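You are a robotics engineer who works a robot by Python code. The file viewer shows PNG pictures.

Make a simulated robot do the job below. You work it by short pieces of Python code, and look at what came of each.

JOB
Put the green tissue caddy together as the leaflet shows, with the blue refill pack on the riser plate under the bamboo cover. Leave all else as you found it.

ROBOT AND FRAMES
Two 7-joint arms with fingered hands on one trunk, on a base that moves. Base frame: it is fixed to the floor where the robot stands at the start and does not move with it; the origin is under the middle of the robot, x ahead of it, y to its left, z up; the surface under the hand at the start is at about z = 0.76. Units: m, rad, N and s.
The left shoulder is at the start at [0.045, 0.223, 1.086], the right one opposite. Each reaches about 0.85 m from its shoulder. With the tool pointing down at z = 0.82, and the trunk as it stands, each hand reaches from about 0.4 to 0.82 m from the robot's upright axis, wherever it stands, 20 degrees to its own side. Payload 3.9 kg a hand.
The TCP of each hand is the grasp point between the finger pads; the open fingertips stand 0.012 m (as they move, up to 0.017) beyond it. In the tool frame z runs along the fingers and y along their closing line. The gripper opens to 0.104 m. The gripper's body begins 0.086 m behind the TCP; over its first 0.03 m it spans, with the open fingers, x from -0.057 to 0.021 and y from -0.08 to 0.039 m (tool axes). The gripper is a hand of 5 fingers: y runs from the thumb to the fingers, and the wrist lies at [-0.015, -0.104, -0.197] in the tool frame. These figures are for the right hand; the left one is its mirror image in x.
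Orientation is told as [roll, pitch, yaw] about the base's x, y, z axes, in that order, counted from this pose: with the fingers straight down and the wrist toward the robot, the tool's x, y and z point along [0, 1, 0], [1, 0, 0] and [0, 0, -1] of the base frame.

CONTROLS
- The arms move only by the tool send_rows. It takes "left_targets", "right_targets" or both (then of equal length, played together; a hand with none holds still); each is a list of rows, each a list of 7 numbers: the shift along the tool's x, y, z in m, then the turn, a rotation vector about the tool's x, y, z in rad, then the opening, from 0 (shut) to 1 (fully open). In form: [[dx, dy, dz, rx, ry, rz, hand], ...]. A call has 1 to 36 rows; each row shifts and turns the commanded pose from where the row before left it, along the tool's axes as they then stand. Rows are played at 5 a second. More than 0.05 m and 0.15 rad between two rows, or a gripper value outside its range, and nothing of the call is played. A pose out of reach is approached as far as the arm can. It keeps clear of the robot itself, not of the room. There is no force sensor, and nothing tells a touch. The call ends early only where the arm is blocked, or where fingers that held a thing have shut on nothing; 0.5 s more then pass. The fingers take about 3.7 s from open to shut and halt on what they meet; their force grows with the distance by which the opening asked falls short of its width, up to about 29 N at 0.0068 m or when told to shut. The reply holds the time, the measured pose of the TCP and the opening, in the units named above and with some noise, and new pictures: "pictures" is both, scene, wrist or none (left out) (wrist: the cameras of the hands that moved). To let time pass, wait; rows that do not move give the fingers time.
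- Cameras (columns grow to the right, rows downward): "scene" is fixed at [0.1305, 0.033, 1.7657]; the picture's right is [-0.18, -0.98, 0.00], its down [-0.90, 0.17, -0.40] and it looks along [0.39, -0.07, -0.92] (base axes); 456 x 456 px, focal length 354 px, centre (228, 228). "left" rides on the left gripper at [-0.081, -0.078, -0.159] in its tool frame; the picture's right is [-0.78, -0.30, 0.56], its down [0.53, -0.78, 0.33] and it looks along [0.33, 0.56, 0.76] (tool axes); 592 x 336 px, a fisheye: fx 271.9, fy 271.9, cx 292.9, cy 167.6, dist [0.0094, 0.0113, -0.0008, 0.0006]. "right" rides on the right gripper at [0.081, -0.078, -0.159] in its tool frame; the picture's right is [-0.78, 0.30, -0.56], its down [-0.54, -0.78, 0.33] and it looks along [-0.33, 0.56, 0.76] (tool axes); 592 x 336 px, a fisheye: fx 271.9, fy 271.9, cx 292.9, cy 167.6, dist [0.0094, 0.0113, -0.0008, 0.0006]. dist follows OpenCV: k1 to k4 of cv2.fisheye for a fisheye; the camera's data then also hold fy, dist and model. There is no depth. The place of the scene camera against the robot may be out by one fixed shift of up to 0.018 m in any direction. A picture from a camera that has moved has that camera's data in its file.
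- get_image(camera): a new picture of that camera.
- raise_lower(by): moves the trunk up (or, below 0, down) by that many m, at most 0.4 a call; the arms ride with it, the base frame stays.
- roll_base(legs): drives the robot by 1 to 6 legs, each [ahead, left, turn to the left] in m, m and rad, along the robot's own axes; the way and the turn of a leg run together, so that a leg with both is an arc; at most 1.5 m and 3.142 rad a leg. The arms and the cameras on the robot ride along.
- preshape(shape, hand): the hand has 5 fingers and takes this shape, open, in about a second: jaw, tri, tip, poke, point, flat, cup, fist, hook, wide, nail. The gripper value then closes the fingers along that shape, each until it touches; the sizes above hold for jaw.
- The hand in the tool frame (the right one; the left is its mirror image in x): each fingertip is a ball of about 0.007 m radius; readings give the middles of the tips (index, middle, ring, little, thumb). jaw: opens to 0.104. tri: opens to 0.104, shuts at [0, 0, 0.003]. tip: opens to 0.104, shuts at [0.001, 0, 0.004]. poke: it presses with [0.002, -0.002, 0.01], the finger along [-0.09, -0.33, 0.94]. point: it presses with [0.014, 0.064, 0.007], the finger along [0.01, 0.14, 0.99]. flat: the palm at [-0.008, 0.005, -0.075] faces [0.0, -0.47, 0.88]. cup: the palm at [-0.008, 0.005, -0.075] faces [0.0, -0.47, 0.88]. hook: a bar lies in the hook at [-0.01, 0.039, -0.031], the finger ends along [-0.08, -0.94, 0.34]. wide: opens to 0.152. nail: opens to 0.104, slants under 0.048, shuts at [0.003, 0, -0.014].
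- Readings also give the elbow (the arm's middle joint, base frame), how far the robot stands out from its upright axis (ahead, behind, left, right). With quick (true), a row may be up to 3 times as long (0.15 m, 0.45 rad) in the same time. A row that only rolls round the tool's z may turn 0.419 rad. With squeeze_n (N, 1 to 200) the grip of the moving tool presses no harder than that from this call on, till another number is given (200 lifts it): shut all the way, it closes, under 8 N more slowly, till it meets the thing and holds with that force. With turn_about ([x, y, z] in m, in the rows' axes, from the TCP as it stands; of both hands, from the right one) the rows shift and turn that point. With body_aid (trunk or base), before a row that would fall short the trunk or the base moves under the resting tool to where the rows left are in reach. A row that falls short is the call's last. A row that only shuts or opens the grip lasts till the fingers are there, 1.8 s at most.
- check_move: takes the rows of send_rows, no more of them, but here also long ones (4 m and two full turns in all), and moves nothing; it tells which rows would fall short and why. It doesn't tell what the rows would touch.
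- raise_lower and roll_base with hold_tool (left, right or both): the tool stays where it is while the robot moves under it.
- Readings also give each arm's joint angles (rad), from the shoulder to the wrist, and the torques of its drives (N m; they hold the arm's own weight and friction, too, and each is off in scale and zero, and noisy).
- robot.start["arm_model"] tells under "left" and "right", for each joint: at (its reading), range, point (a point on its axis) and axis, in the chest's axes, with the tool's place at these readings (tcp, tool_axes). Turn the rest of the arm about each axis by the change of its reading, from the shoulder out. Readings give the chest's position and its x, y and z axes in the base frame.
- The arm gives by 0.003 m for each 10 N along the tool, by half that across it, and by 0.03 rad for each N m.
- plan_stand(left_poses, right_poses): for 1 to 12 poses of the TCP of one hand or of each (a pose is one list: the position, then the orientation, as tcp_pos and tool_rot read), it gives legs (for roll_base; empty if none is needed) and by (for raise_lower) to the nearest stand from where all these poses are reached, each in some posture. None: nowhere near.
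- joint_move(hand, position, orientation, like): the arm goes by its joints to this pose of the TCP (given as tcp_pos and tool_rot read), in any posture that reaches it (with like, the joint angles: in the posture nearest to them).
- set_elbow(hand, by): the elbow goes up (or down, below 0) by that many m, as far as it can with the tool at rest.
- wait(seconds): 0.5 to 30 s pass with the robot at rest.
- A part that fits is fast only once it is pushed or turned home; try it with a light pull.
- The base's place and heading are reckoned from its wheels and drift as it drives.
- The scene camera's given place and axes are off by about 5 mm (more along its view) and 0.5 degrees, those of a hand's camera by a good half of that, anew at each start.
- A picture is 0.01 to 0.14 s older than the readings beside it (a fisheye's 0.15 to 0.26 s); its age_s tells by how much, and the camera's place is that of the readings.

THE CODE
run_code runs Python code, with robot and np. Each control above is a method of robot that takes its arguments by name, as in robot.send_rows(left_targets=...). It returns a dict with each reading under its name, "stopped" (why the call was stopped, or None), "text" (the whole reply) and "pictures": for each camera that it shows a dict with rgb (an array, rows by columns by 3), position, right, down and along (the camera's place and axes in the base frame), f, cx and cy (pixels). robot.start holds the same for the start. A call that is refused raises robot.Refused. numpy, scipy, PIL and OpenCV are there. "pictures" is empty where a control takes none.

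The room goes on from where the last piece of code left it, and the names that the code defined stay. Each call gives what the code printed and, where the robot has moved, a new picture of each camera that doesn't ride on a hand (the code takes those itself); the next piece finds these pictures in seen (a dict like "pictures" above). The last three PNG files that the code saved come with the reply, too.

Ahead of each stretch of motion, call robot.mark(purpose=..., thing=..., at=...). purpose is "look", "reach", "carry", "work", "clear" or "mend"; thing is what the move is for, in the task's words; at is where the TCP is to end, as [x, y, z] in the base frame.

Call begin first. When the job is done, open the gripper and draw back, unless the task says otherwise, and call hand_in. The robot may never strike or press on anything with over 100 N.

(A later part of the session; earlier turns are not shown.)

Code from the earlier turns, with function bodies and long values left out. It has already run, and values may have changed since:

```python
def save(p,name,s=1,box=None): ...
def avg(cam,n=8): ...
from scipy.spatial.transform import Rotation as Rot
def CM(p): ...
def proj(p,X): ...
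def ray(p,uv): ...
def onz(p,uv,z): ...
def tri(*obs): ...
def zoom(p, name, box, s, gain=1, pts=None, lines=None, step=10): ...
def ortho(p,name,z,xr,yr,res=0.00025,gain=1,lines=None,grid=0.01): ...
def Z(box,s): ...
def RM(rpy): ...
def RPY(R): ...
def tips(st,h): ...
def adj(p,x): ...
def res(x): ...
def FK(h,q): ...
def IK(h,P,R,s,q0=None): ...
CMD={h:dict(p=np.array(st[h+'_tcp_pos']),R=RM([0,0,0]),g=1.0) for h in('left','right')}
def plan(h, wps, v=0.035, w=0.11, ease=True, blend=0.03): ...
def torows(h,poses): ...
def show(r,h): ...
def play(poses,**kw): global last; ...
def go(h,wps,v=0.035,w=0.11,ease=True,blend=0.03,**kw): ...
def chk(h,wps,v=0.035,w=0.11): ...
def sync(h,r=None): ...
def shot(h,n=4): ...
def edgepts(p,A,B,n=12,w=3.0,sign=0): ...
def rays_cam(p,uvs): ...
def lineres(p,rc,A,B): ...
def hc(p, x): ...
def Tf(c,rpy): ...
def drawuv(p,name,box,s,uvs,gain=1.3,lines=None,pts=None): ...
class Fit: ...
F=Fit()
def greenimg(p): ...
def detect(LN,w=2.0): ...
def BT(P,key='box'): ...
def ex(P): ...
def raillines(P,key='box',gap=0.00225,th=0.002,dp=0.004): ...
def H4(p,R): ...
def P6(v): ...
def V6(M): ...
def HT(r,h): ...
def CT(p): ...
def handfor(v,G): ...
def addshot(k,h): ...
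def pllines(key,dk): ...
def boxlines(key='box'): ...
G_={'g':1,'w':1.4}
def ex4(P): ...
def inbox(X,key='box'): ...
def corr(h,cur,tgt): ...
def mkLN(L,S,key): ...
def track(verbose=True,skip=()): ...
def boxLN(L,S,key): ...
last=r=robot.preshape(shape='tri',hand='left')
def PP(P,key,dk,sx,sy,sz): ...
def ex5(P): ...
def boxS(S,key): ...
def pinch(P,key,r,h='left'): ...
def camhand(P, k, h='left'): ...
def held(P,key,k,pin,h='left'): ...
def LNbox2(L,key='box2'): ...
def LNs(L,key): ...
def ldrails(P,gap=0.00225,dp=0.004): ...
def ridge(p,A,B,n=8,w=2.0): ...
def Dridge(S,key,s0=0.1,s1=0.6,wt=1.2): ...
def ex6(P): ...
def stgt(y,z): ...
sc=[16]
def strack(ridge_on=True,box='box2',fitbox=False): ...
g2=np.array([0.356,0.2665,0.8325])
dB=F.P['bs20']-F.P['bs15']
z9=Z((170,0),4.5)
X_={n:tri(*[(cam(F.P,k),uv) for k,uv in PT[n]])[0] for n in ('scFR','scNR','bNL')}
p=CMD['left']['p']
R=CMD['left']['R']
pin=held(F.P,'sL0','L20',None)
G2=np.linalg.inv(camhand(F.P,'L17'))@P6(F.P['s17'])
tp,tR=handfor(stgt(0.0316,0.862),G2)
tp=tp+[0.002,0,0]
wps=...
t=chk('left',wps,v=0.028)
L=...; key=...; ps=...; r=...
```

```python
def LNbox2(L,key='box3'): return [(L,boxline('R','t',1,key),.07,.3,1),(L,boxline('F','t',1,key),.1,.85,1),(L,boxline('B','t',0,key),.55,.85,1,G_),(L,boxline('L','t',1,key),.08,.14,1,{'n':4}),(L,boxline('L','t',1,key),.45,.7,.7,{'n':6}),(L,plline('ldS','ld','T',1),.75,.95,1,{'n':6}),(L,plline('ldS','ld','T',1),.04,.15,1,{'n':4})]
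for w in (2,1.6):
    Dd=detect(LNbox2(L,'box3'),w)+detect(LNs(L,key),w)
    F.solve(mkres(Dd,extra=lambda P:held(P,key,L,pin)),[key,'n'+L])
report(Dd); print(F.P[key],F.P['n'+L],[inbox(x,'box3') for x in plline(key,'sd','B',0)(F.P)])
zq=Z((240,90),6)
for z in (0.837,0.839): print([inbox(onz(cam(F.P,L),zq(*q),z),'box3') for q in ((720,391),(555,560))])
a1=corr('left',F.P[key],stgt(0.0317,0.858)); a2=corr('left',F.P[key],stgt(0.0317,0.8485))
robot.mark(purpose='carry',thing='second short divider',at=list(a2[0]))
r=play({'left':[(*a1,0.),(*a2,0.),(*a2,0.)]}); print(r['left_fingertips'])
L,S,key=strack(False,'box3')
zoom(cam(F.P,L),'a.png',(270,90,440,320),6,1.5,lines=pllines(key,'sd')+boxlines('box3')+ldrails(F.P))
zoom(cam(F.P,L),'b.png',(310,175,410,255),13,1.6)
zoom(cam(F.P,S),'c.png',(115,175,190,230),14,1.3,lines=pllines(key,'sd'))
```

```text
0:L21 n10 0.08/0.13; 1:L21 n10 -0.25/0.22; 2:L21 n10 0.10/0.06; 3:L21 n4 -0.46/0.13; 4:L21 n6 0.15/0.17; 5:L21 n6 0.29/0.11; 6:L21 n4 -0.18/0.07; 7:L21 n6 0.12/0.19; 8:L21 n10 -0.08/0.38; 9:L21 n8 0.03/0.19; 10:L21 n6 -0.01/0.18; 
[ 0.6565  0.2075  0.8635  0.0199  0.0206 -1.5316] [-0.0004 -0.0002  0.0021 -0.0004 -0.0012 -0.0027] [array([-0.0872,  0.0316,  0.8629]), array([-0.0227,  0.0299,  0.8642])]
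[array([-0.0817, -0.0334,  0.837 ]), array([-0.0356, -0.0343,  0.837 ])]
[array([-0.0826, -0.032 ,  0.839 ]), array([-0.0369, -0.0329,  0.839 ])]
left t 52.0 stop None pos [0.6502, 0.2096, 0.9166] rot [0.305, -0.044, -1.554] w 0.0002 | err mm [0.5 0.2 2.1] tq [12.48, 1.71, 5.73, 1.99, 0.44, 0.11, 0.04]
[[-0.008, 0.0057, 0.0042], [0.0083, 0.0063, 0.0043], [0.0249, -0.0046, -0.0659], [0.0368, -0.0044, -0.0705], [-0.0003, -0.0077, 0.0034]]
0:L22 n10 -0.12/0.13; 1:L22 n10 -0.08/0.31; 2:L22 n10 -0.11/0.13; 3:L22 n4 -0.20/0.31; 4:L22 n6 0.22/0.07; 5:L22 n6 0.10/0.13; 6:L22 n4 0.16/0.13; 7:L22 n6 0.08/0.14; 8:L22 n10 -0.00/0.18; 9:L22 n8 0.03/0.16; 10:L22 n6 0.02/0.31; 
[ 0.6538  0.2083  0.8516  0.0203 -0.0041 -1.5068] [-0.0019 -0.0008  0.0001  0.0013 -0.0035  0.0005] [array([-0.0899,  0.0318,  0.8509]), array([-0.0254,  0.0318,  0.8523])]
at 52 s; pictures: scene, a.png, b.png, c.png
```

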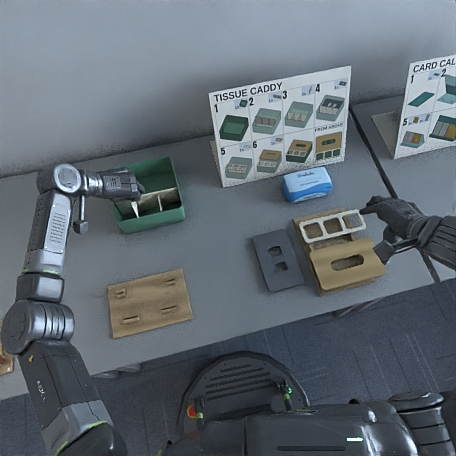

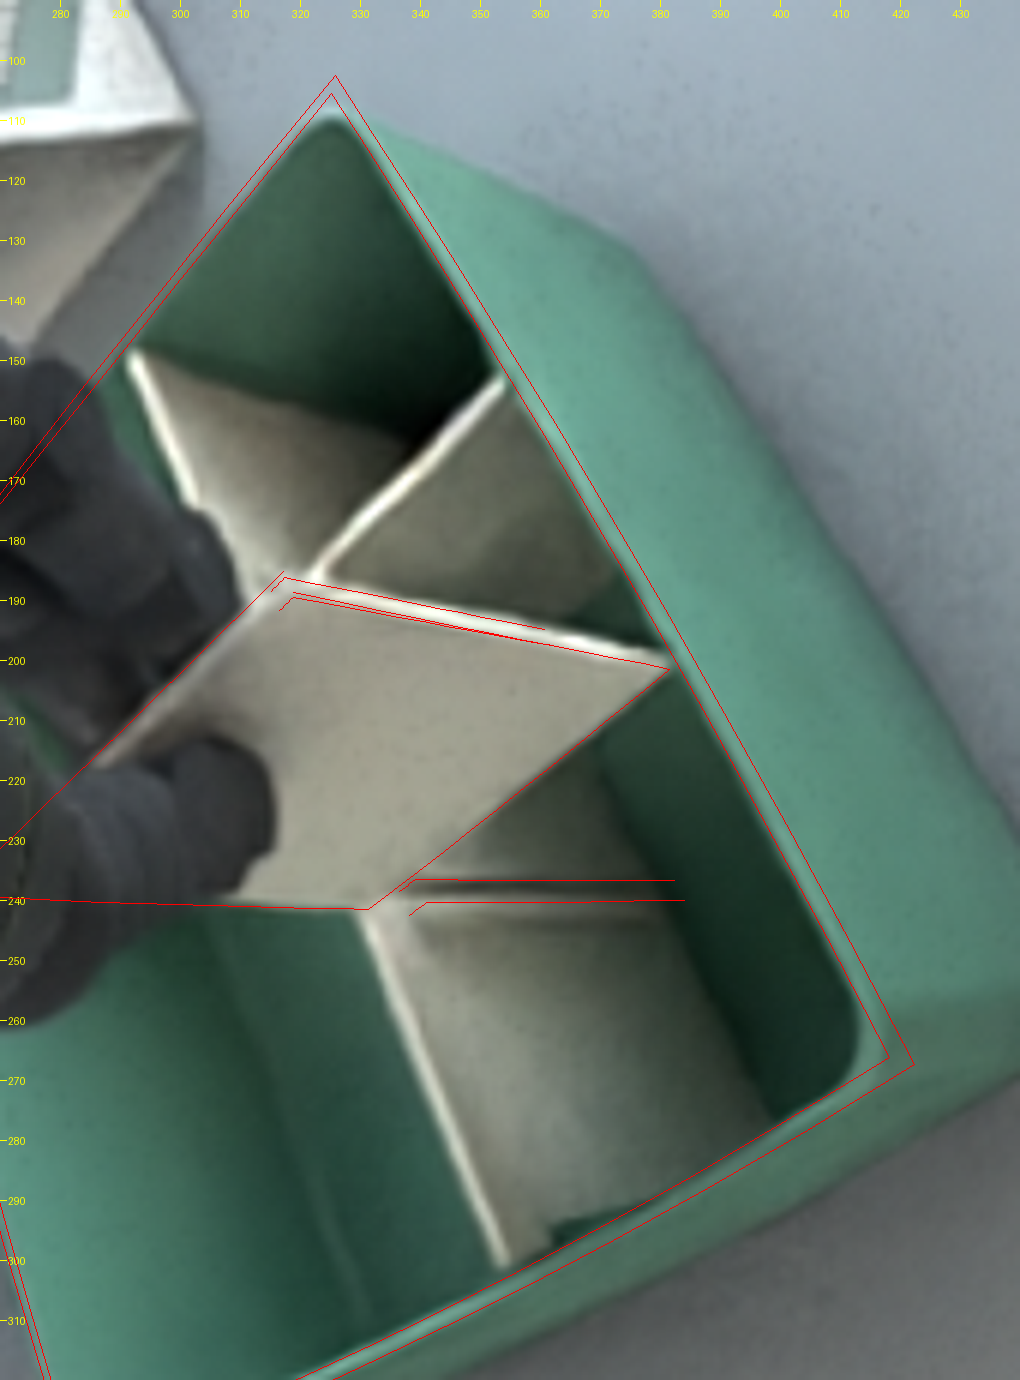

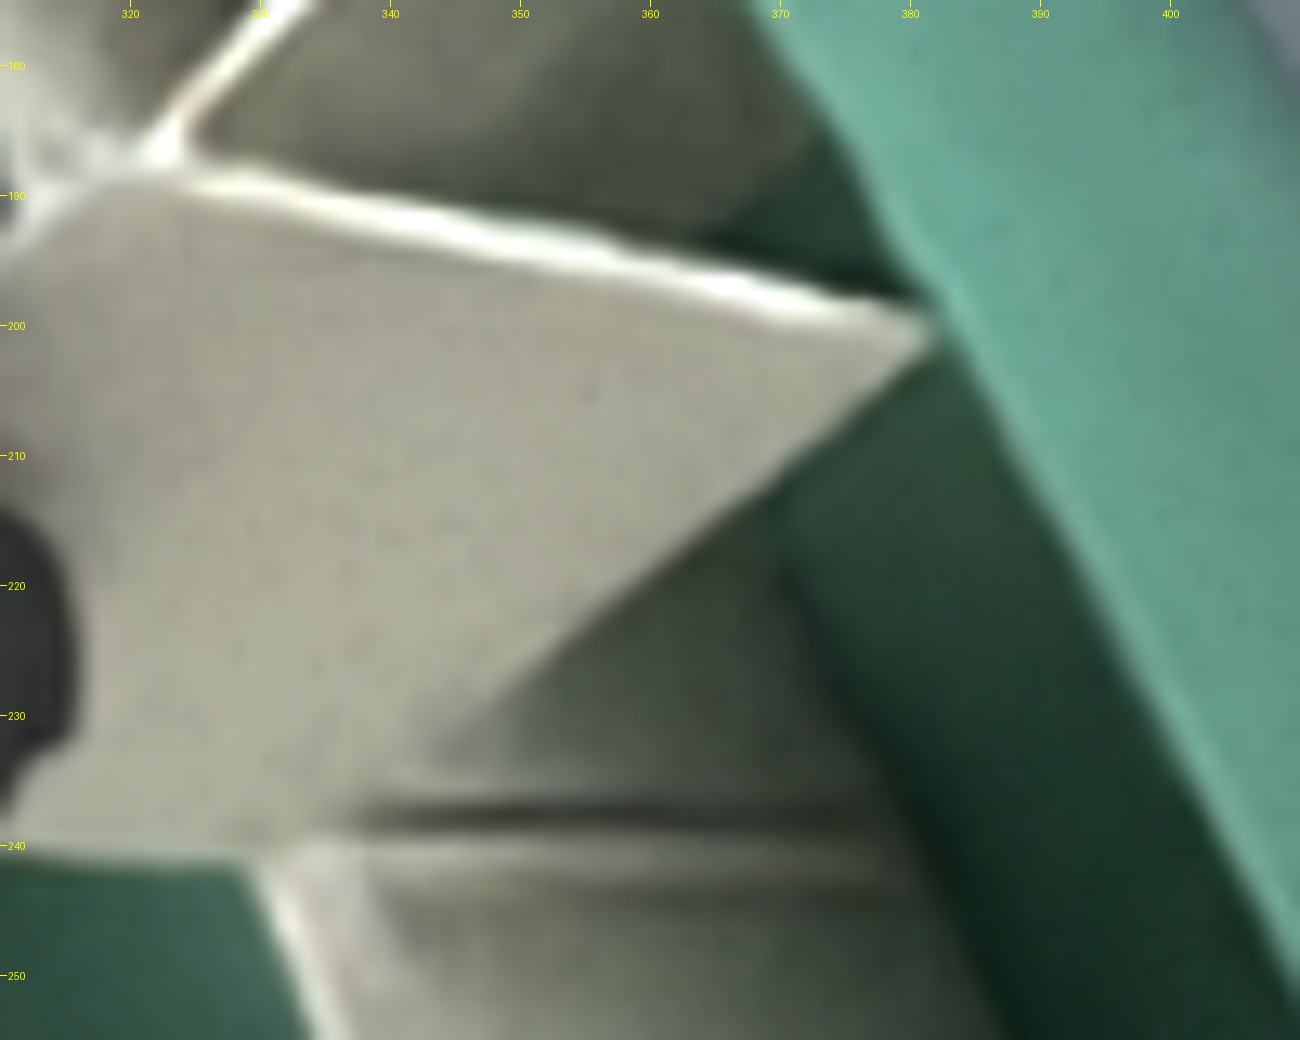

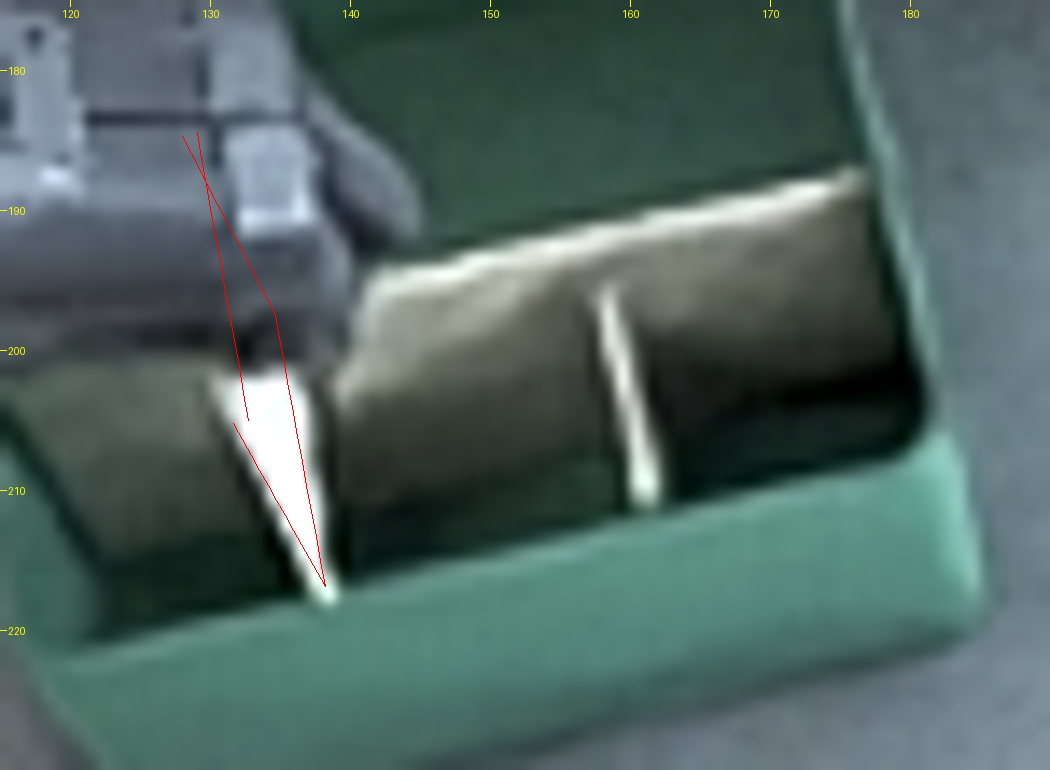

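```python
cur=F.P[key]
tg=cur.copy(); tg[3]=0.008; tg[2]-=0.004; tg[0]+=0.0003
a1=corr('left',cur,tg)
robot.mark(purpose='work',thing='second short divider',at=list(a1[0]+[0,0,-0.083]))
r=play({'left':[(*a1,0.),(*a1,0.)]}); print(r['left_fingertips'])
L,S,key=strack(False,'box3')
zoom(cam(F.P,L),'b.png',(310,175,410,255),13,1.6)
zoom(cam(F.P,S),'c.png',(115,175,190,230),14,1.3,lines=pllines(key,'sd'))
```

```text
left t 52.5 stop None pos [0.6515, 0.2069, 0.9141] rot [0.289, -0.041, -1.554] w 0.0002 | err mm [ 0.8 -2.5  3.6] tq [11.08, 1.51, 4.08, 1.49, 0.29, -0.31, 0.1]
[[-0.008, 0.0057, 0.0042], [0.0083, 0.0063, 0.0043], [0.0249, -0.0046, -0.0659], [0.0368, -0.0044, -0.0705], [-0.0003, -0.0077, 0.0034]]
0:L23 n10 0.10/0.29; 1:L23 n9 -0.08/0.32; 2:L23 n10 -0.25/0.13; 3:L23 n4 -0.29/0.08; 4:L23 n6 0.07/0.11; 5:L23 n6 0.24/0.09; 6:L23 n4 0.21/0.18; 7:L23 n6 0.14/0.17; 8:L23 n10 -0.02/0.23; 9:L23 n8 0.02/0.12; 10:L23 n6 -0.05/0.39; 
[ 0.6494  0.2075  0.8496 -0.0695  0.0021 -1.5284] [-0.0005 -0.0005  0.0006 -0.0002 -0.0015  0.0016] [array([-0.0942,  0.032 ,  0.8519]), array([-0.0298,  0.0305,  0.8474])]
at 52 s; pictures: scene, b.png, c.png
```

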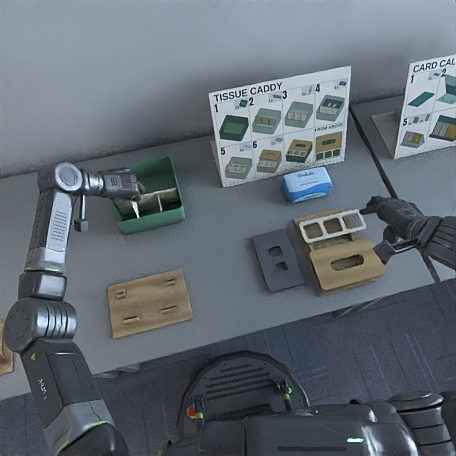

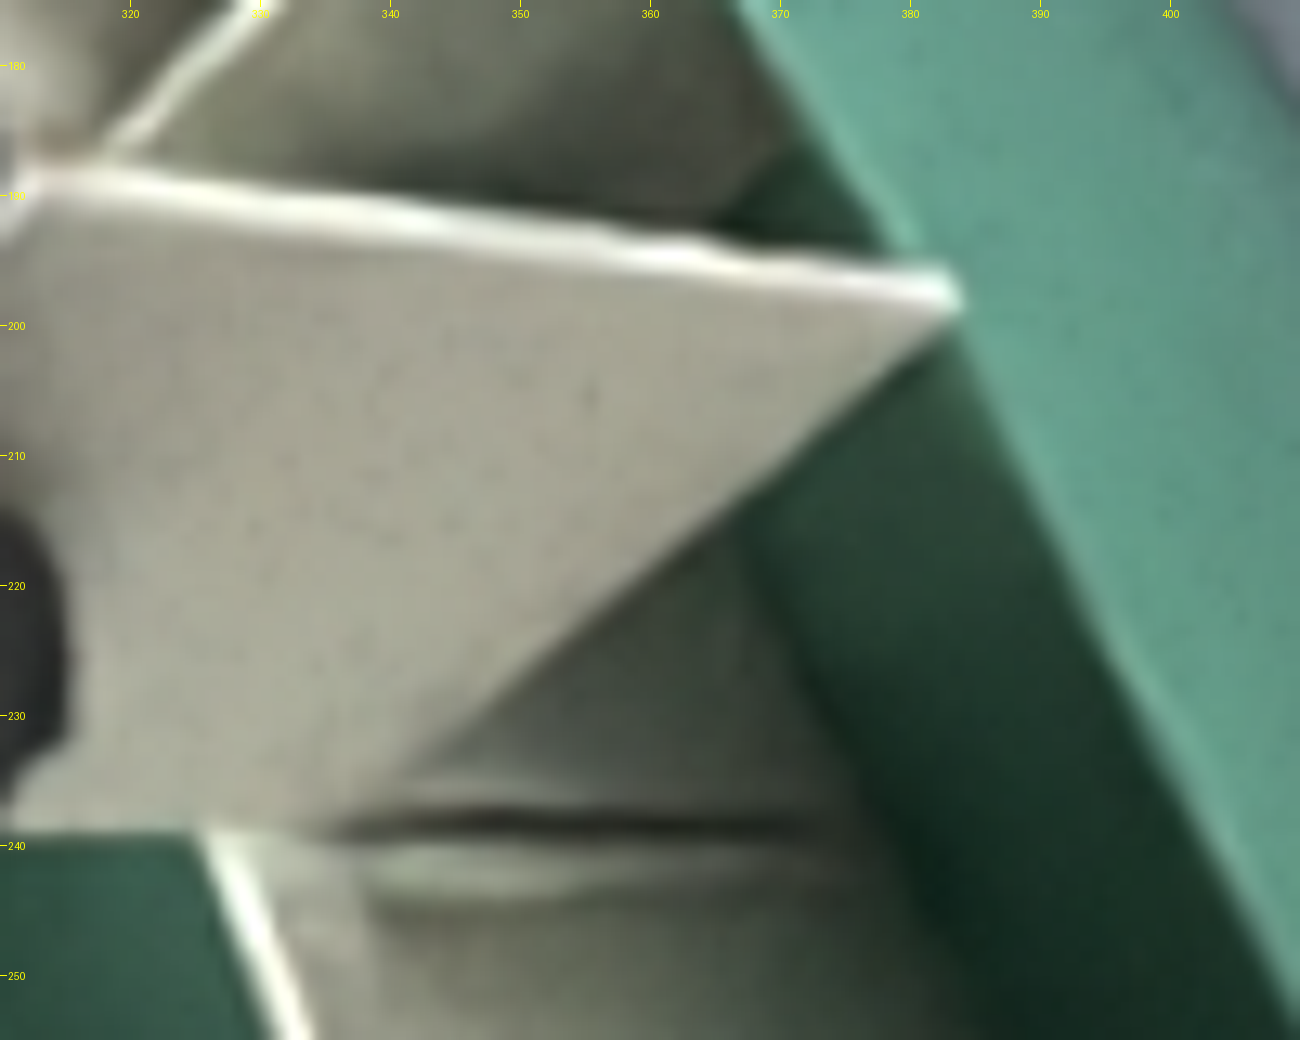

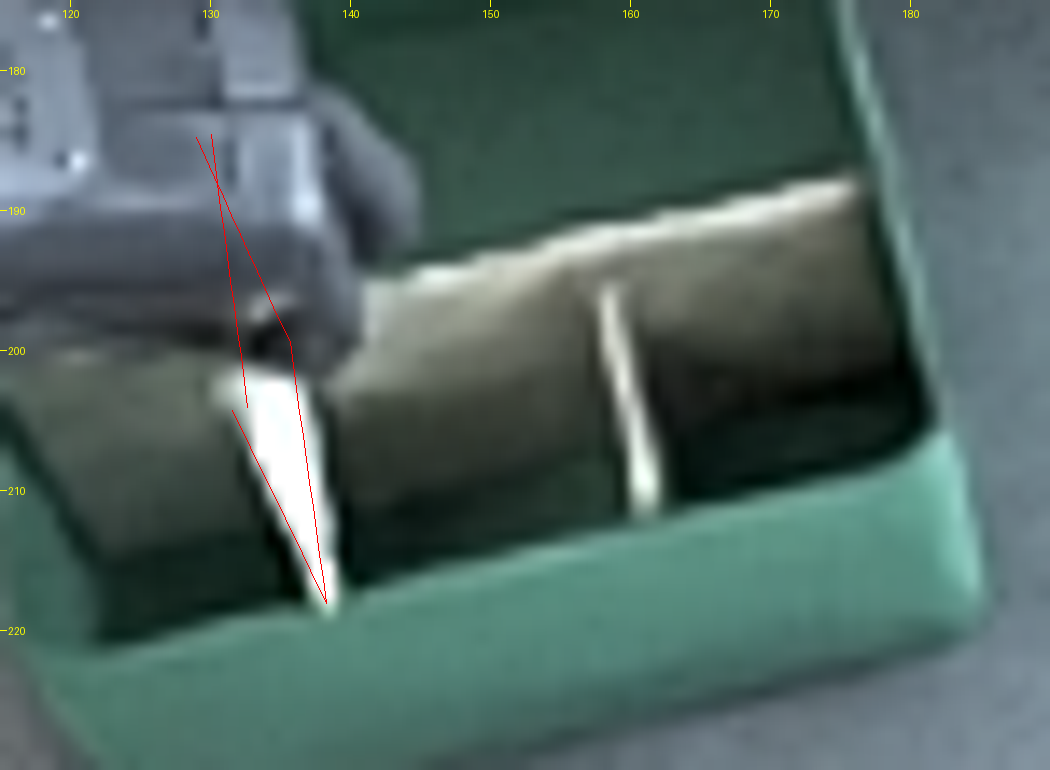

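```python
cur=F.P[key]
Gn=np.linalg.inv(camhand(F.P,L))@P6(cur)
tg=stgt(0.0317,0.856); tg[3]=-0.015; tg[0]+=0.0005
tp,tR=handfor(tg,Gn); print(tp,RPY(tR),camhand(F.P,L)[:3,3],last['left_tcp_pos'])
robot.mark(purpose='mend',thing='second short divider',at=list(tp))
r=play({'left':[(CMD['left']['p']+[0,0,0.007],CMD['left']['R'],0.),(tp,tR,0.),(tp,tR,0.),(tp,tR,0.)]}); print(r['left_fingertips'])
def ldbox(key,side='T',face=1):
    def f(P):
        Q=dict(P); b=P[key]; Q['tmp']=np.r_[BT(P,key)(P['ldoff'][0],P['ldoff'][1],0.7634),0,0,b[2]+P['ldoff'][2]]; return plline('tmp','ld',side,face)(Q)
    return f
F.add('ldoff',[-0.0229,0,-0.002],[.0006,.0008,.004])
def LNbox2(L,key): return [(L,boxline('R','t',1,key),.07,.3,1),(L,boxline('F','t',1,key),.1,.55,1,{'n':7}),(L,boxline('F','t',1,key),.74,.88,1,{'n':4}),(L,boxline('B','t',0,key),.55,.85,1,G_),(L,boxline('L','t',1,key),.08,.14,1,{'n':4}),(L,boxline('L','t',1,key),.45,.7,.7,{'n':6}),(L,ldbox(key),.75,.95,1,{'n':6}),(L,ldbox(key),.04,.15,1,{'n':4})]
def strack2(prevbox):
    sc[0]+=1; i=sc[0]; L,S,key,box='L%d'%i,'S%d'%i,'s%d'%i,'b%d'%i
    addshot(L,'left'); addshot(S,'scene'); F.sig['n'+L]=np.array([.001]*3+[.002]*3); F.P['n'+L]=F.P['nL%d'%(i-1)].copy(); F.add(box,F.P[prevbox],[.004,.004,.02])
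    F.add(key,V6(CT(cam(F.P,L))@np.linalg.inv(CT(cam(F.P,'L%d'%(i-1))))@P6(F.P['s%d'%(i-1)])),[.01,.01,.01,.1,.1,.1])
    for w in (4,2,1.6):
        Dd=detect(LNbox2(L,box),min(w,3))+detect(LNs(L,key),w)+detect([(S,boxline('F','t',1,box),.1,.5,1),(S,boxline('B','t',0,box),.12,.4,1,G_),(S,boxline('R','t',1,box),.5,.88,.5)],1.5)
        F.solve(mkres(Dd,extra=lambda P:held(P,key,L,pin)),[key,'n'+L,box,'ldoff'])
    report(Dd); print(F.P[key],F.P['n'+L],F.P[box],F.P['ldoff'],[inbox(x,box) for x in plline(key,'sd','B',0)(F.P)]); return L,S,key,box
L,S,key,box=strack2('box3')
zoom(cam(F.P,L),'b.png',(310,175,410,255),13,1.6)
zoom(cam(F.P,S),'c.png',(115,175,190,230),14,1.3,lines=pllines(key,'sd'))
```

```text
[0.6525 0.2079 0.9219] [ 0.3443 -0.0429 -1.5347] [0.6518 0.2073 0.9155] [0.6515, 0.2069, 0.9141]
left t 53.3 stop None pos [0.6518, 0.2077, 0.9226] rot [0.341, -0.04, -1.533] w 0.0002 | err mm [-0.7 -0.2  0.7] tq [12.69, 2.08, 7.45, 1.82, 0.61, 0.48, 0.02]
[[-0.0083, 0.0063, 0.004], [0.0083, 0.0063, 0.0043], [0.0249, -0.0046, -0.0659], [0.0368, -0.0044, -0.0705], [-0.0015, -0.0076, 0.0032]]
0:L24 n10 0.09/0.15; 1:L24 n7 -0.01/0.08; 2:L24 n4 -0.19/0.13; 3:L24 n10 0.03/0.09; 4:L24 n4 -0.19/0.08; 5:L24 n6 0.09/0.09; 6:L24 n6 0.04/0.17; 7:L24 n4 0.09/0.15; 8:L24 n6 0.10/0.35; 9:L24 n10 -0.04/0.22; 10:L24 n8 0.04/0.21; 11:L24 n6 0.01/0.21; 12:S24 n9 0.09/0.10; 13:S24 n10 0.00/0.13; 14:S24 n10 0.02/0.06; 
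[ 0.6552  0.2087  0.8557  0.0233  0.0021 -1.4925] [ 0.0003  0.0002  0.0006 -0.0002  0.0006  0.0001] [0.7124 0.1819 0.0699] [-0.0227 -0.     -0.002 ] [array([-0.0874,  0.0304,  0.8549]), array([-0.0229,  0.031 ,  0.8564])]
at 53 s; pictures: scene, b.png, c.png
```

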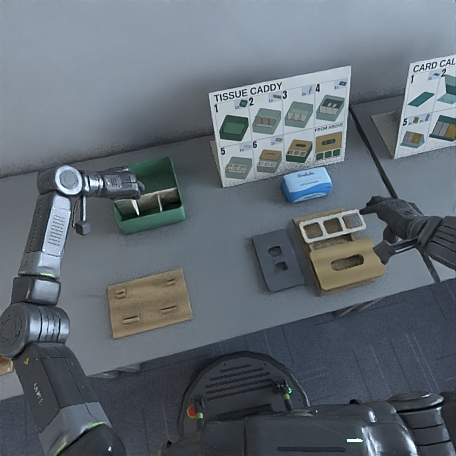

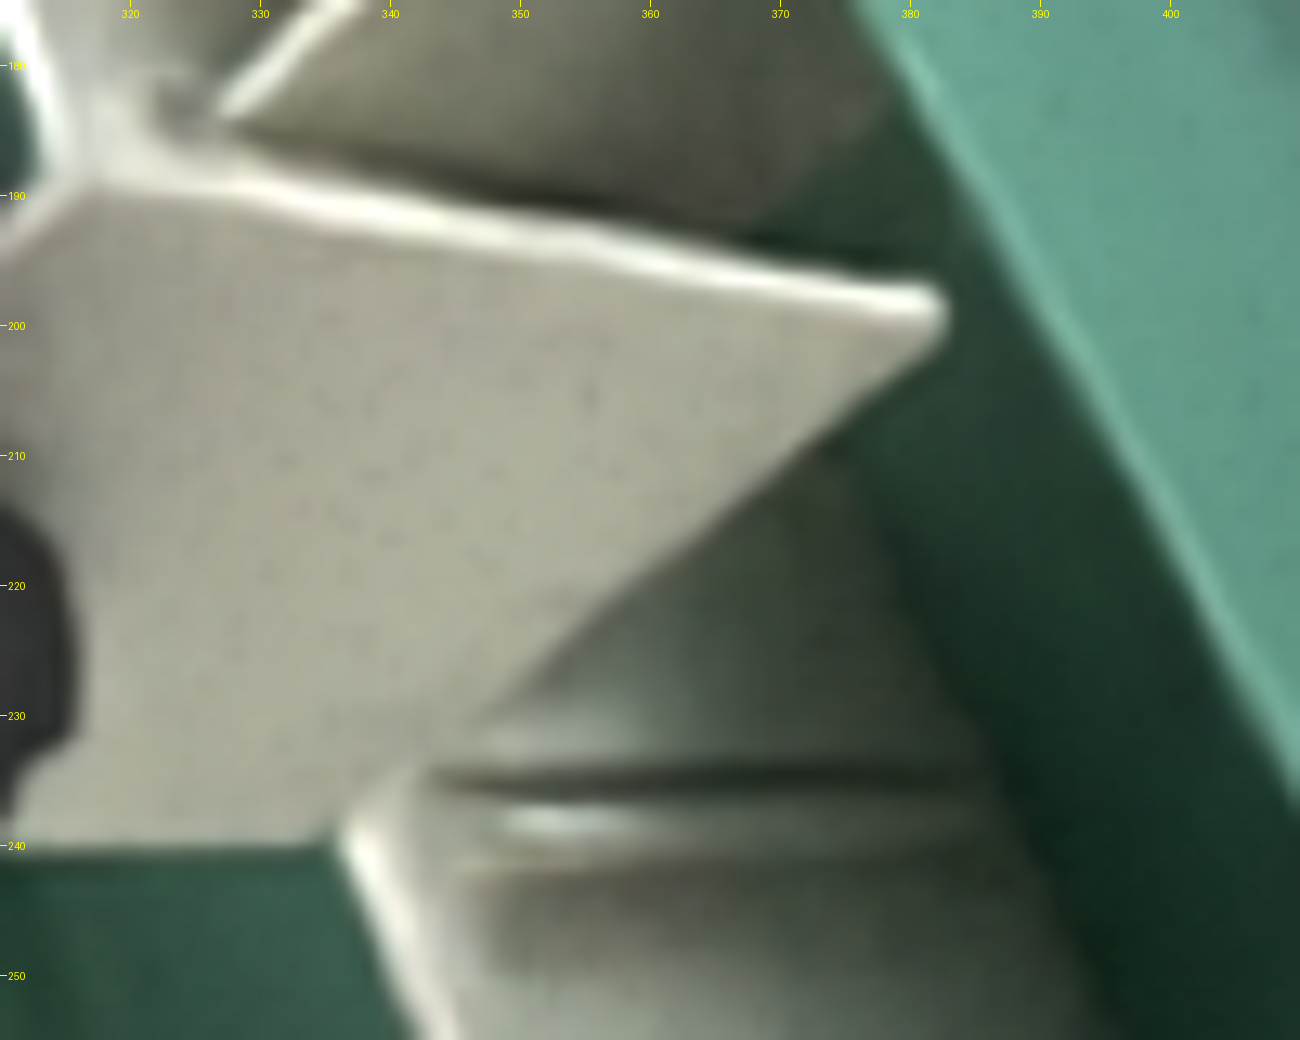

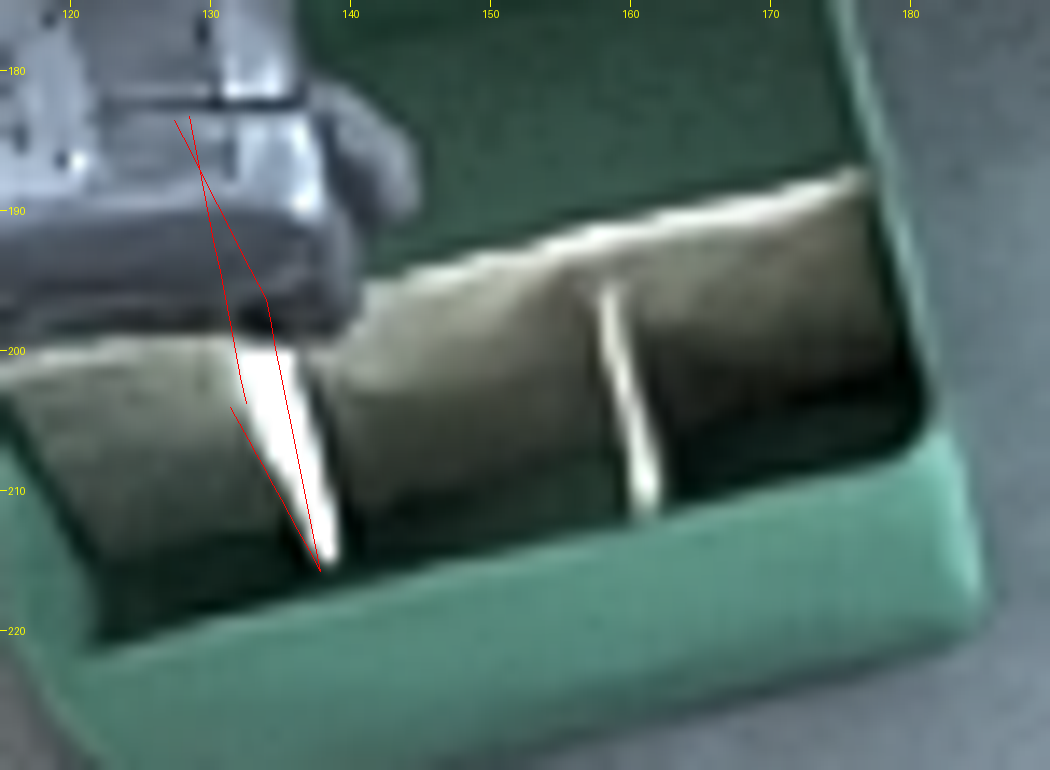

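```python
cur=F.P[key].copy()
def sh(dx,dy,dz,roll):
    tg=cur.copy(); tg[:3]+=Rot.from_euler('z',0.068).apply([dx,dy,dz]); tg[3]=roll; tg[5]-=0.005; return (*corr('left',cur,tg),0.)
ps=[sh(-0.0008,0.0006,-0.0035,0.023),sh(-0.0024,0.001,-0.0045,0.023),sh(-0.0026,0.001,-0.0055,0.021),sh(-0.0026,0.001,-0.009,0.015),sh(-0.0026,0.001,-0.009,0.015)]
robot.mark(purpose='work',thing='second short divider',at=list(ps[-1][0]+[0,0,-0.082]))
r=play({'left':ps}); print(r['left_fingertips'])
L,S,key,box=strack2(box)
zoom(cam(F.P,L),'b.png',(310,175,410,255),13,1.6)
zoom(cam(F.P,S),'c.png',(115,175,190,230),14,1.3,lines=pllines(key,'sd'))
```

```text
left t 54.5 stop None pos [0.6502, 0.2085, 0.9152] rot [0.341, -0.04, -1.533] w 0.0002 | err mm [-0.1 -0.3  2.2] tq [12.31, 1.79, 7.35, 1.84, 0.6, 0.53, 0.01]
[[-0.0083, 0.0063, 0.004], [0.0083, 0.0063, 0.0043], [0.0249, -0.0046, -0.0659], [0.0368, -0.0044, -0.0705], [-0.0015, -0.0076, 0.0032]]
0:L25 n10 -0.15/0.26; 1:L25 n7 0.14/0.25; 2:L25 n4 -0.17/0.08; 3:L25 n10 -0.10/0.13; 4:L25 n4 -0.05/0.11; 5:L25 n6 0.34/0.14; 6:L25 n6 0.07/0.07; 7:L25 n4 0.12/0.05; 8:L25 n5 0.12/0.32; 9:L25 n10 -0.03/0.19; 10:L25 n8 0.04/0.13; 11:L25 n6 -0.01/0.41; 12:S25 n9 -0.03/0.09; 13:S25 n10 -0.11/0.12; 14:S25 n10 0.07/0.07; 
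[ 0.6544  0.2087  0.8483  0.0315  0.0002 -1.4893] [-0.0004 -0.0004 -0.0006  0.0004 -0.0006  0.0001] [0.7128 0.1821 0.0684] [-0.0227 -0.     -0.002 ] [array([-0.0887,  0.0301,  0.8473]), array([-0.0242,  0.0309,  0.8493])]
at 55 s; pictures: scene, b.png, c.png
```

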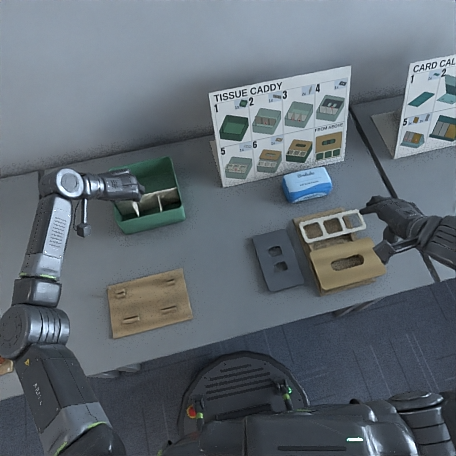

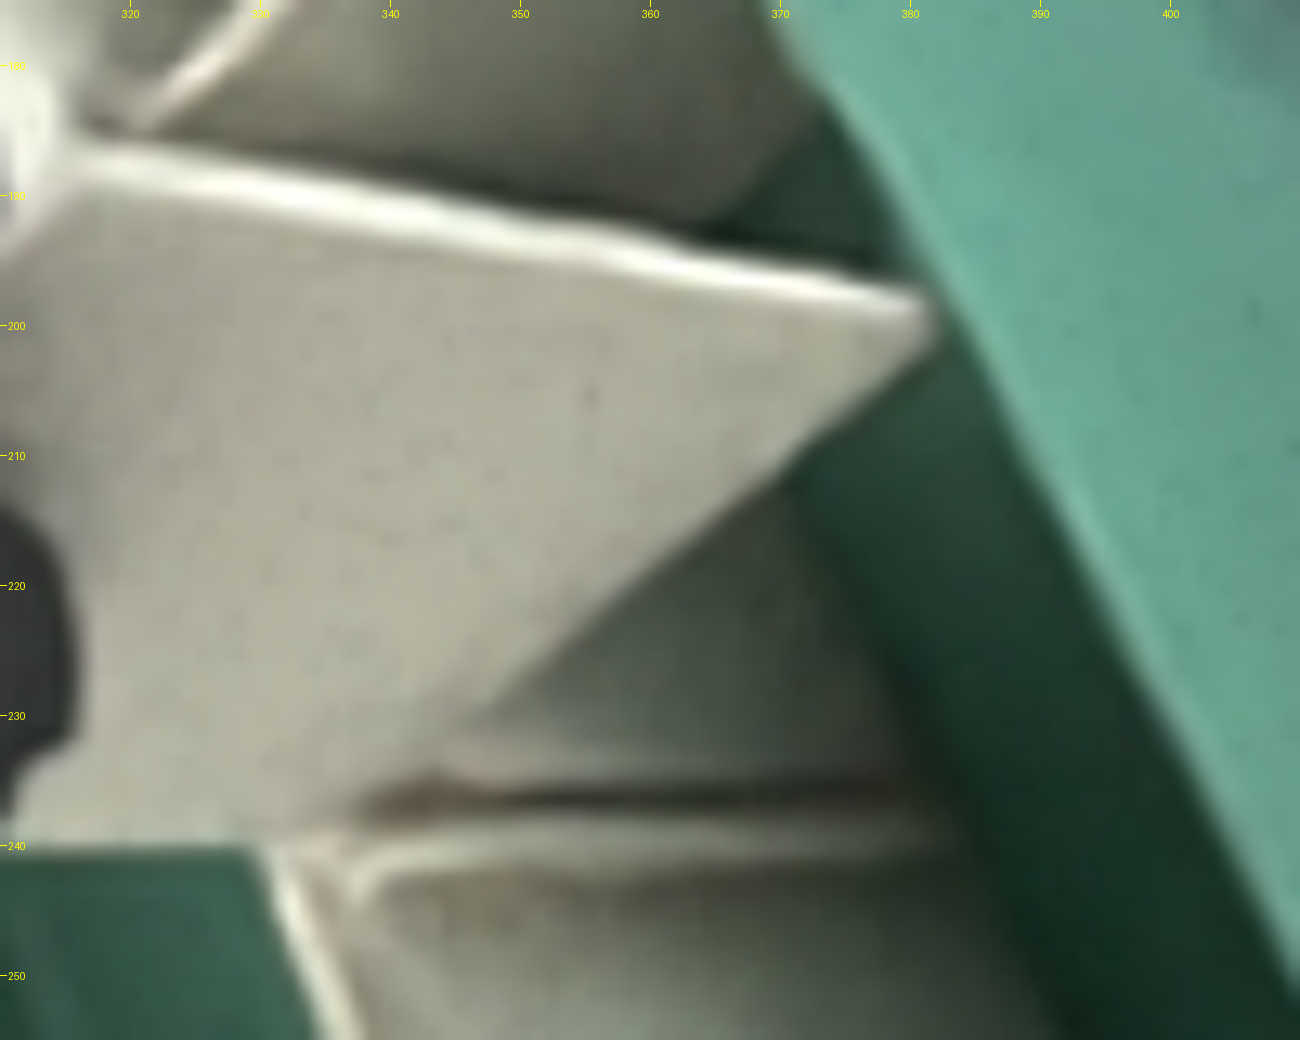

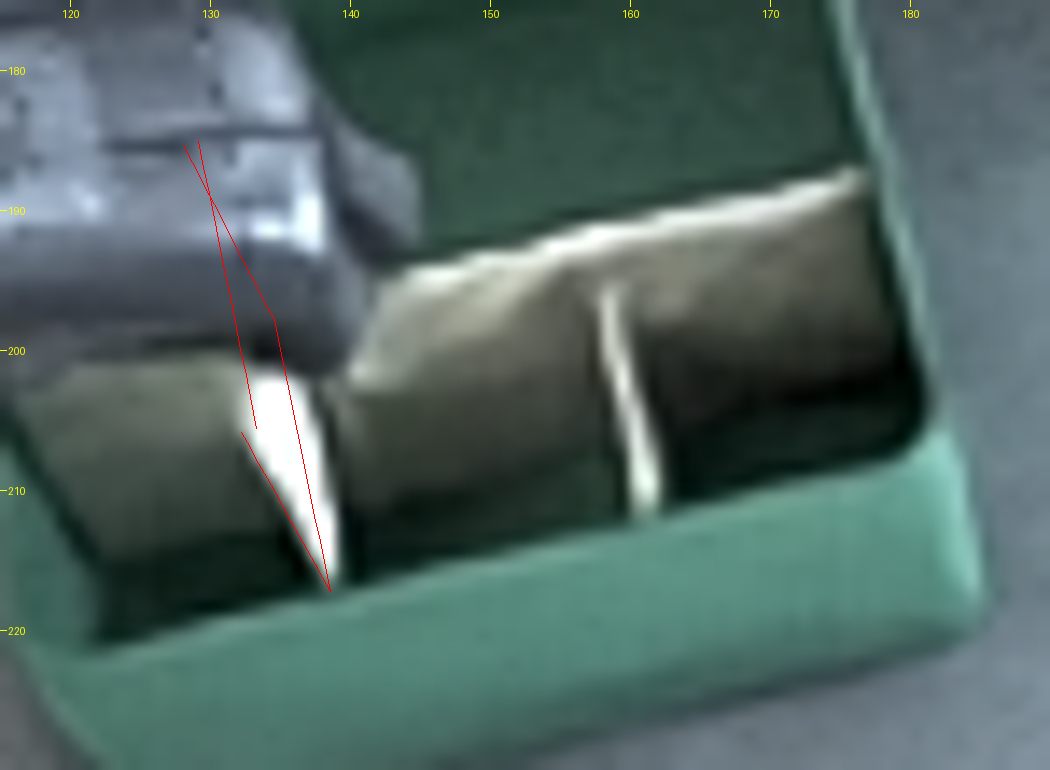

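```python
cur=F.P[key].copy()
ps=[sh(-0.0006,0.0012,-0.001,0.022),sh(-0.0008,0.0012,-0.005,0.016),sh(-0.0008,0.0012,-0.011,0.012),sh(-0.0008,0.0012,-0.018,0.012),sh(-0.0008,0.0012,-0.018,0.012)]
r=play({'left':ps}); print(r['left_fingertips'])
L,S,key,box=strack2(box)
zoom(cam(F.P,L),'b.png',(300,175,400,255),13,1.6)
zoom(cam(F.P,S),'c.png',(115,175,190,230),14,1.3,lines=pllines(key,'sd'))
```

```text
left t 55.7 stop None pos [0.6509, 0.2089, 0.8958] rot [0.313, -0.044, -1.541] w 0.0002 | err mm [ 0.2 -1.2  0.8] tq [12.85, 2.39, 7.18, 2.24, 0.61, 0.48, 0.05]
[[-0.0083, 0.0063, 0.004], [0.0083, 0.0063, 0.0043], [0.0249, -0.0046, -0.0659], [0.0368, -0.0044, -0.0705], [-0.0015, -0.0076, 0.0032]]
0:L26 n10 -0.17/0.34; 1:L26 n7 0.14/0.48; 2:L26 n4 -0.09/0.24; 3:L26 n10 -0.25/0.13; 4:L26 n4 -0.11/0.24; 5:L26 n6 0.46/0.10; 6:L26 n6 0.03/0.13; 7:L26 n2 -0.09/1.00; 8:L26 n6 0.10/0.22; 9:L26 n8 -0.05/0.21; 10:L26 n8 0.05/0.27; 11:L26 n4 -0.10/0.53; 12:S26 n10 0.08/0.16; 13:S26 n10 0.00/0.14; 14:S26 n10 -0.03/0.08; 
[ 0.6532  0.2084  0.8316  0.0077 -0.0078 -1.4833] [-0.0017 -0.0002 -0.0011 -0.0002 -0.0024  0.0007] [0.7121 0.1815 0.0705] [-0.0229 -0.     -0.0022] [array([-0.0891,  0.0304,  0.8314]), array([-0.0246,  0.0314,  0.8319])]
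at 56 s; pictures: scene, b.png, c.png
```

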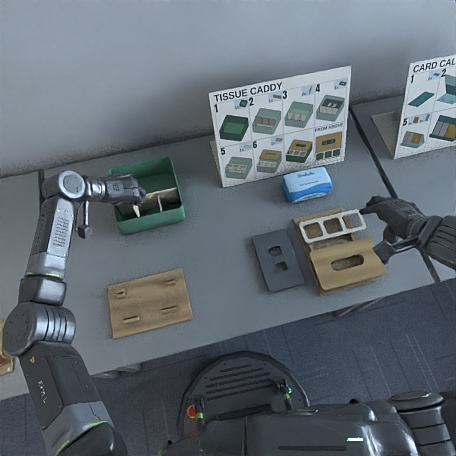

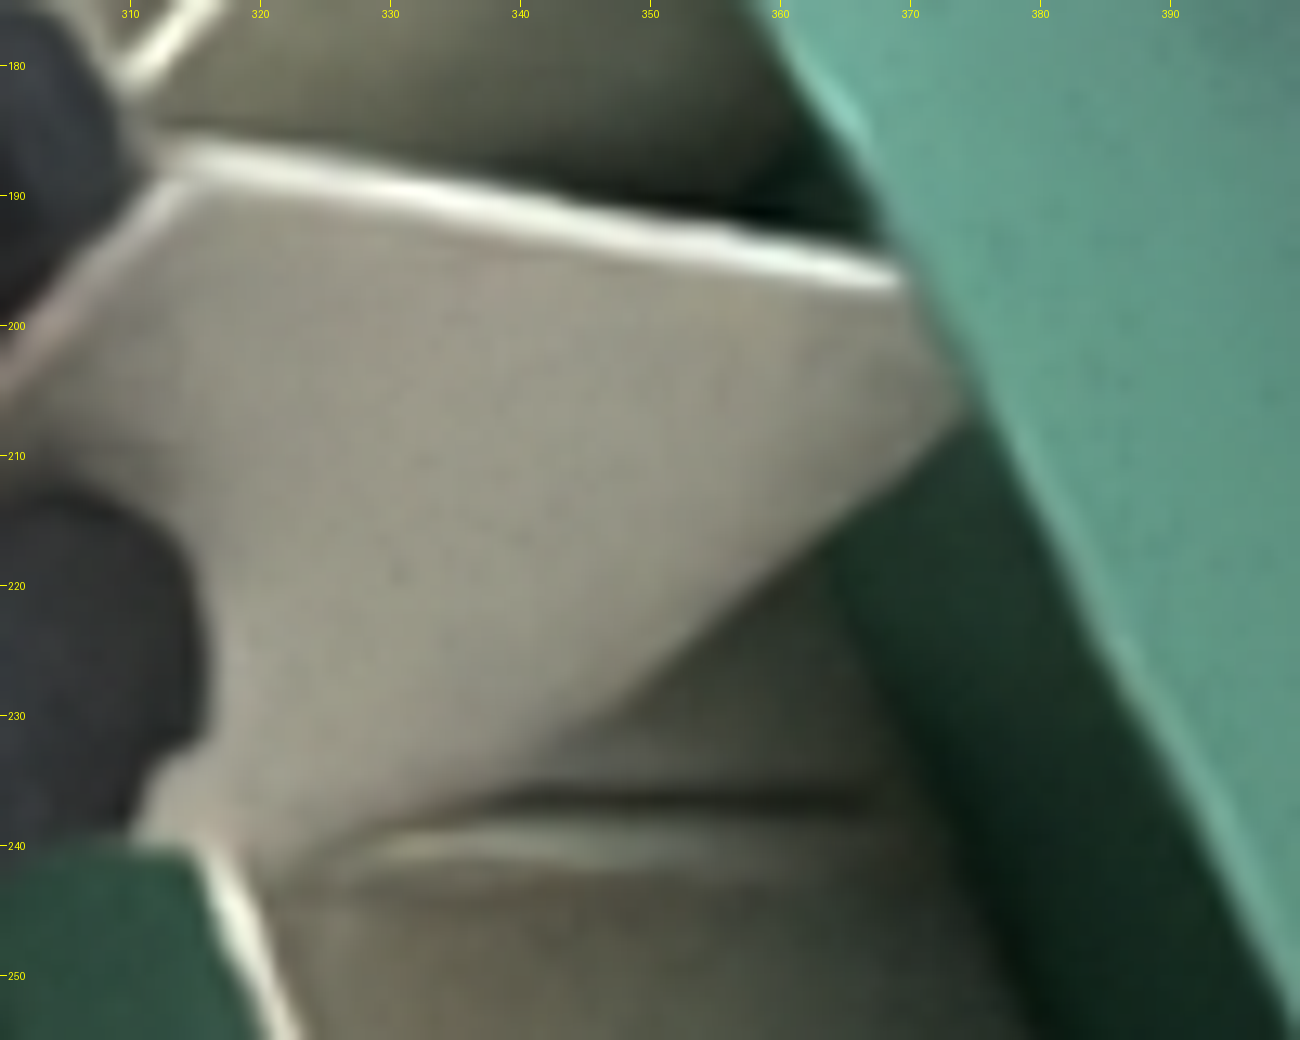

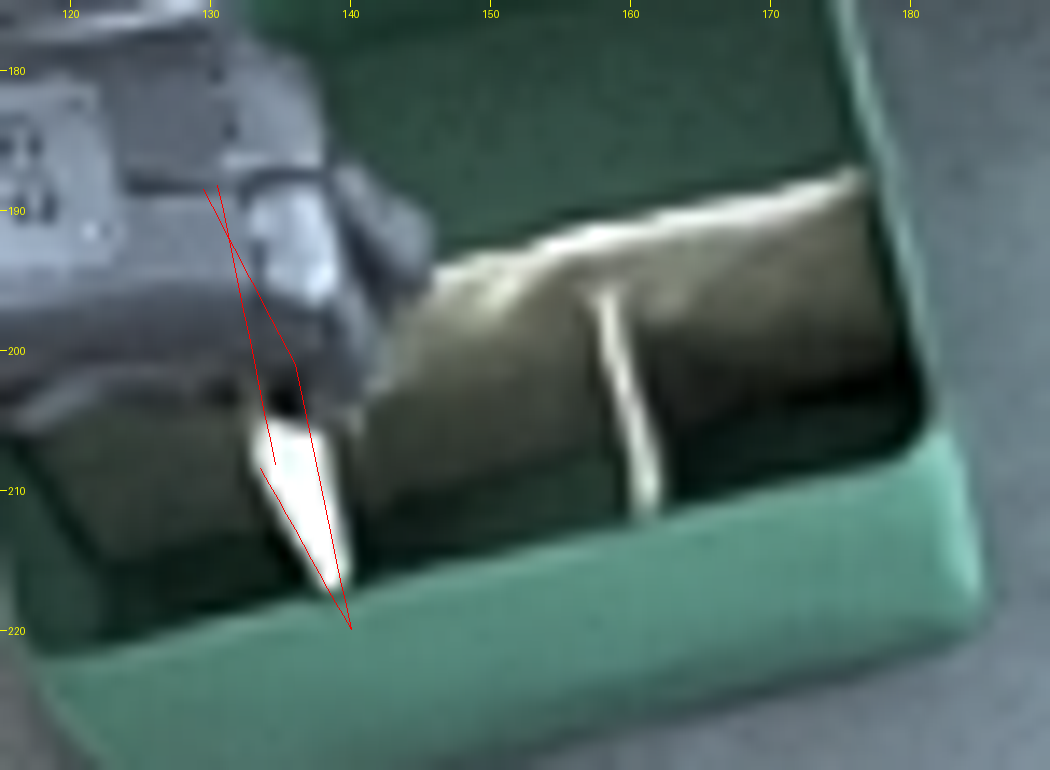

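```python
tp=CMD['left']['p']+[0.0,0.0005,-0.069]
robot.mark(purpose='work',thing='second short divider',at=list(tp))
ps=plan('left',[(tp,None,None)],v=0.011); r=play({'left':ps+[ps[-1]]}); print(r['left_fingertips'])
addshot('L27','left'); addshot('R27','right'); addshot('S27','scene')
T=BT(F.P,box); by=F.P[box][2]
F.add('s27',stgt(0.0316,0.7645),0.01)
zoom(cam(F.P,'L27'),'a.png',(220,60,440,336),4.5,1.5,lines=pllines('s27','sd')+boxlines(box))
zoom(cam(F.P,'R27'),'b.png',(60,0,400,336),4.2,1.2)
RP={'rp':[0.445,-0.168,0.78,-0.12,0,0.06],'rq':[0.748,0.184,0.78,-0.12,0,1.64],'rq2':[0.748,0.184,0.89,-0.12,0,1.64],'pp':[0.66,-0.31,0.8,0,0,0.06],'pq':[0.748,0.184,0.82,0,0,0.07],'pq2':[0.748,0.184,0.92,0,0,0.07],'fp':[0.513,-0.353,0.785,0,0,0.06],'fq':[0.652,0.178,0.856,0,0,0.07],'cp':[0.42,-0.36,0.79,0,0,0.06],'cp2':[0.42,-0.36,0.84,0,0,0.06]}
print(robot.plan_stand(right_poses=list(RP.values()))['text'])
for ks in (['rp','rq','rq2'],['pp','pq','pq2'],['fp','fq'],['cp','cp2','pq']): print(ks,robot.plan_stand(right_poses=[RP[k] for k in ks])['text'])
```

```text
left t 57.6 stop None pos [0.6499, 0.21, 0.8297] rot [0.32, -0.047, -1.542] w 0.0002 | err mm [-0.8 -0.6  3.7] tq [10.99, 2.25, 4.56, 1.51, 0.25, 0.23, 0.02]
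[[-0.0083, 0.0063, 0.004], [0.0083, 0.0063, 0.0043], [0.0249, -0.0046, -0.0659], [0.0368, -0.0044, -0.0705], [-0.0015, -0.0076, 0.0032]]
legs: [[0.15, 0.15, 0.0], [0.0, 0.0, 0.524]]
by: 0.0
['rp', 'rq', 'rq2'] legs: [[0.15, 0.15, 0.0], [0.0, 0.0, 0.524]]
by: 0.0
['pp', 'pq', 'pq2'] legs: [[0.15, 0.15, 0.0]]
by: -0.1
['fp', 'fq'] legs: [[0.15, 0.075, 0.0]]
by: 0.0
['cp', 'cp2', 'pq'] legs: [[0.15, 0.15, 0.0]]
by: -0.1
at 58 s; pictures: scene, a.png, b.png
```

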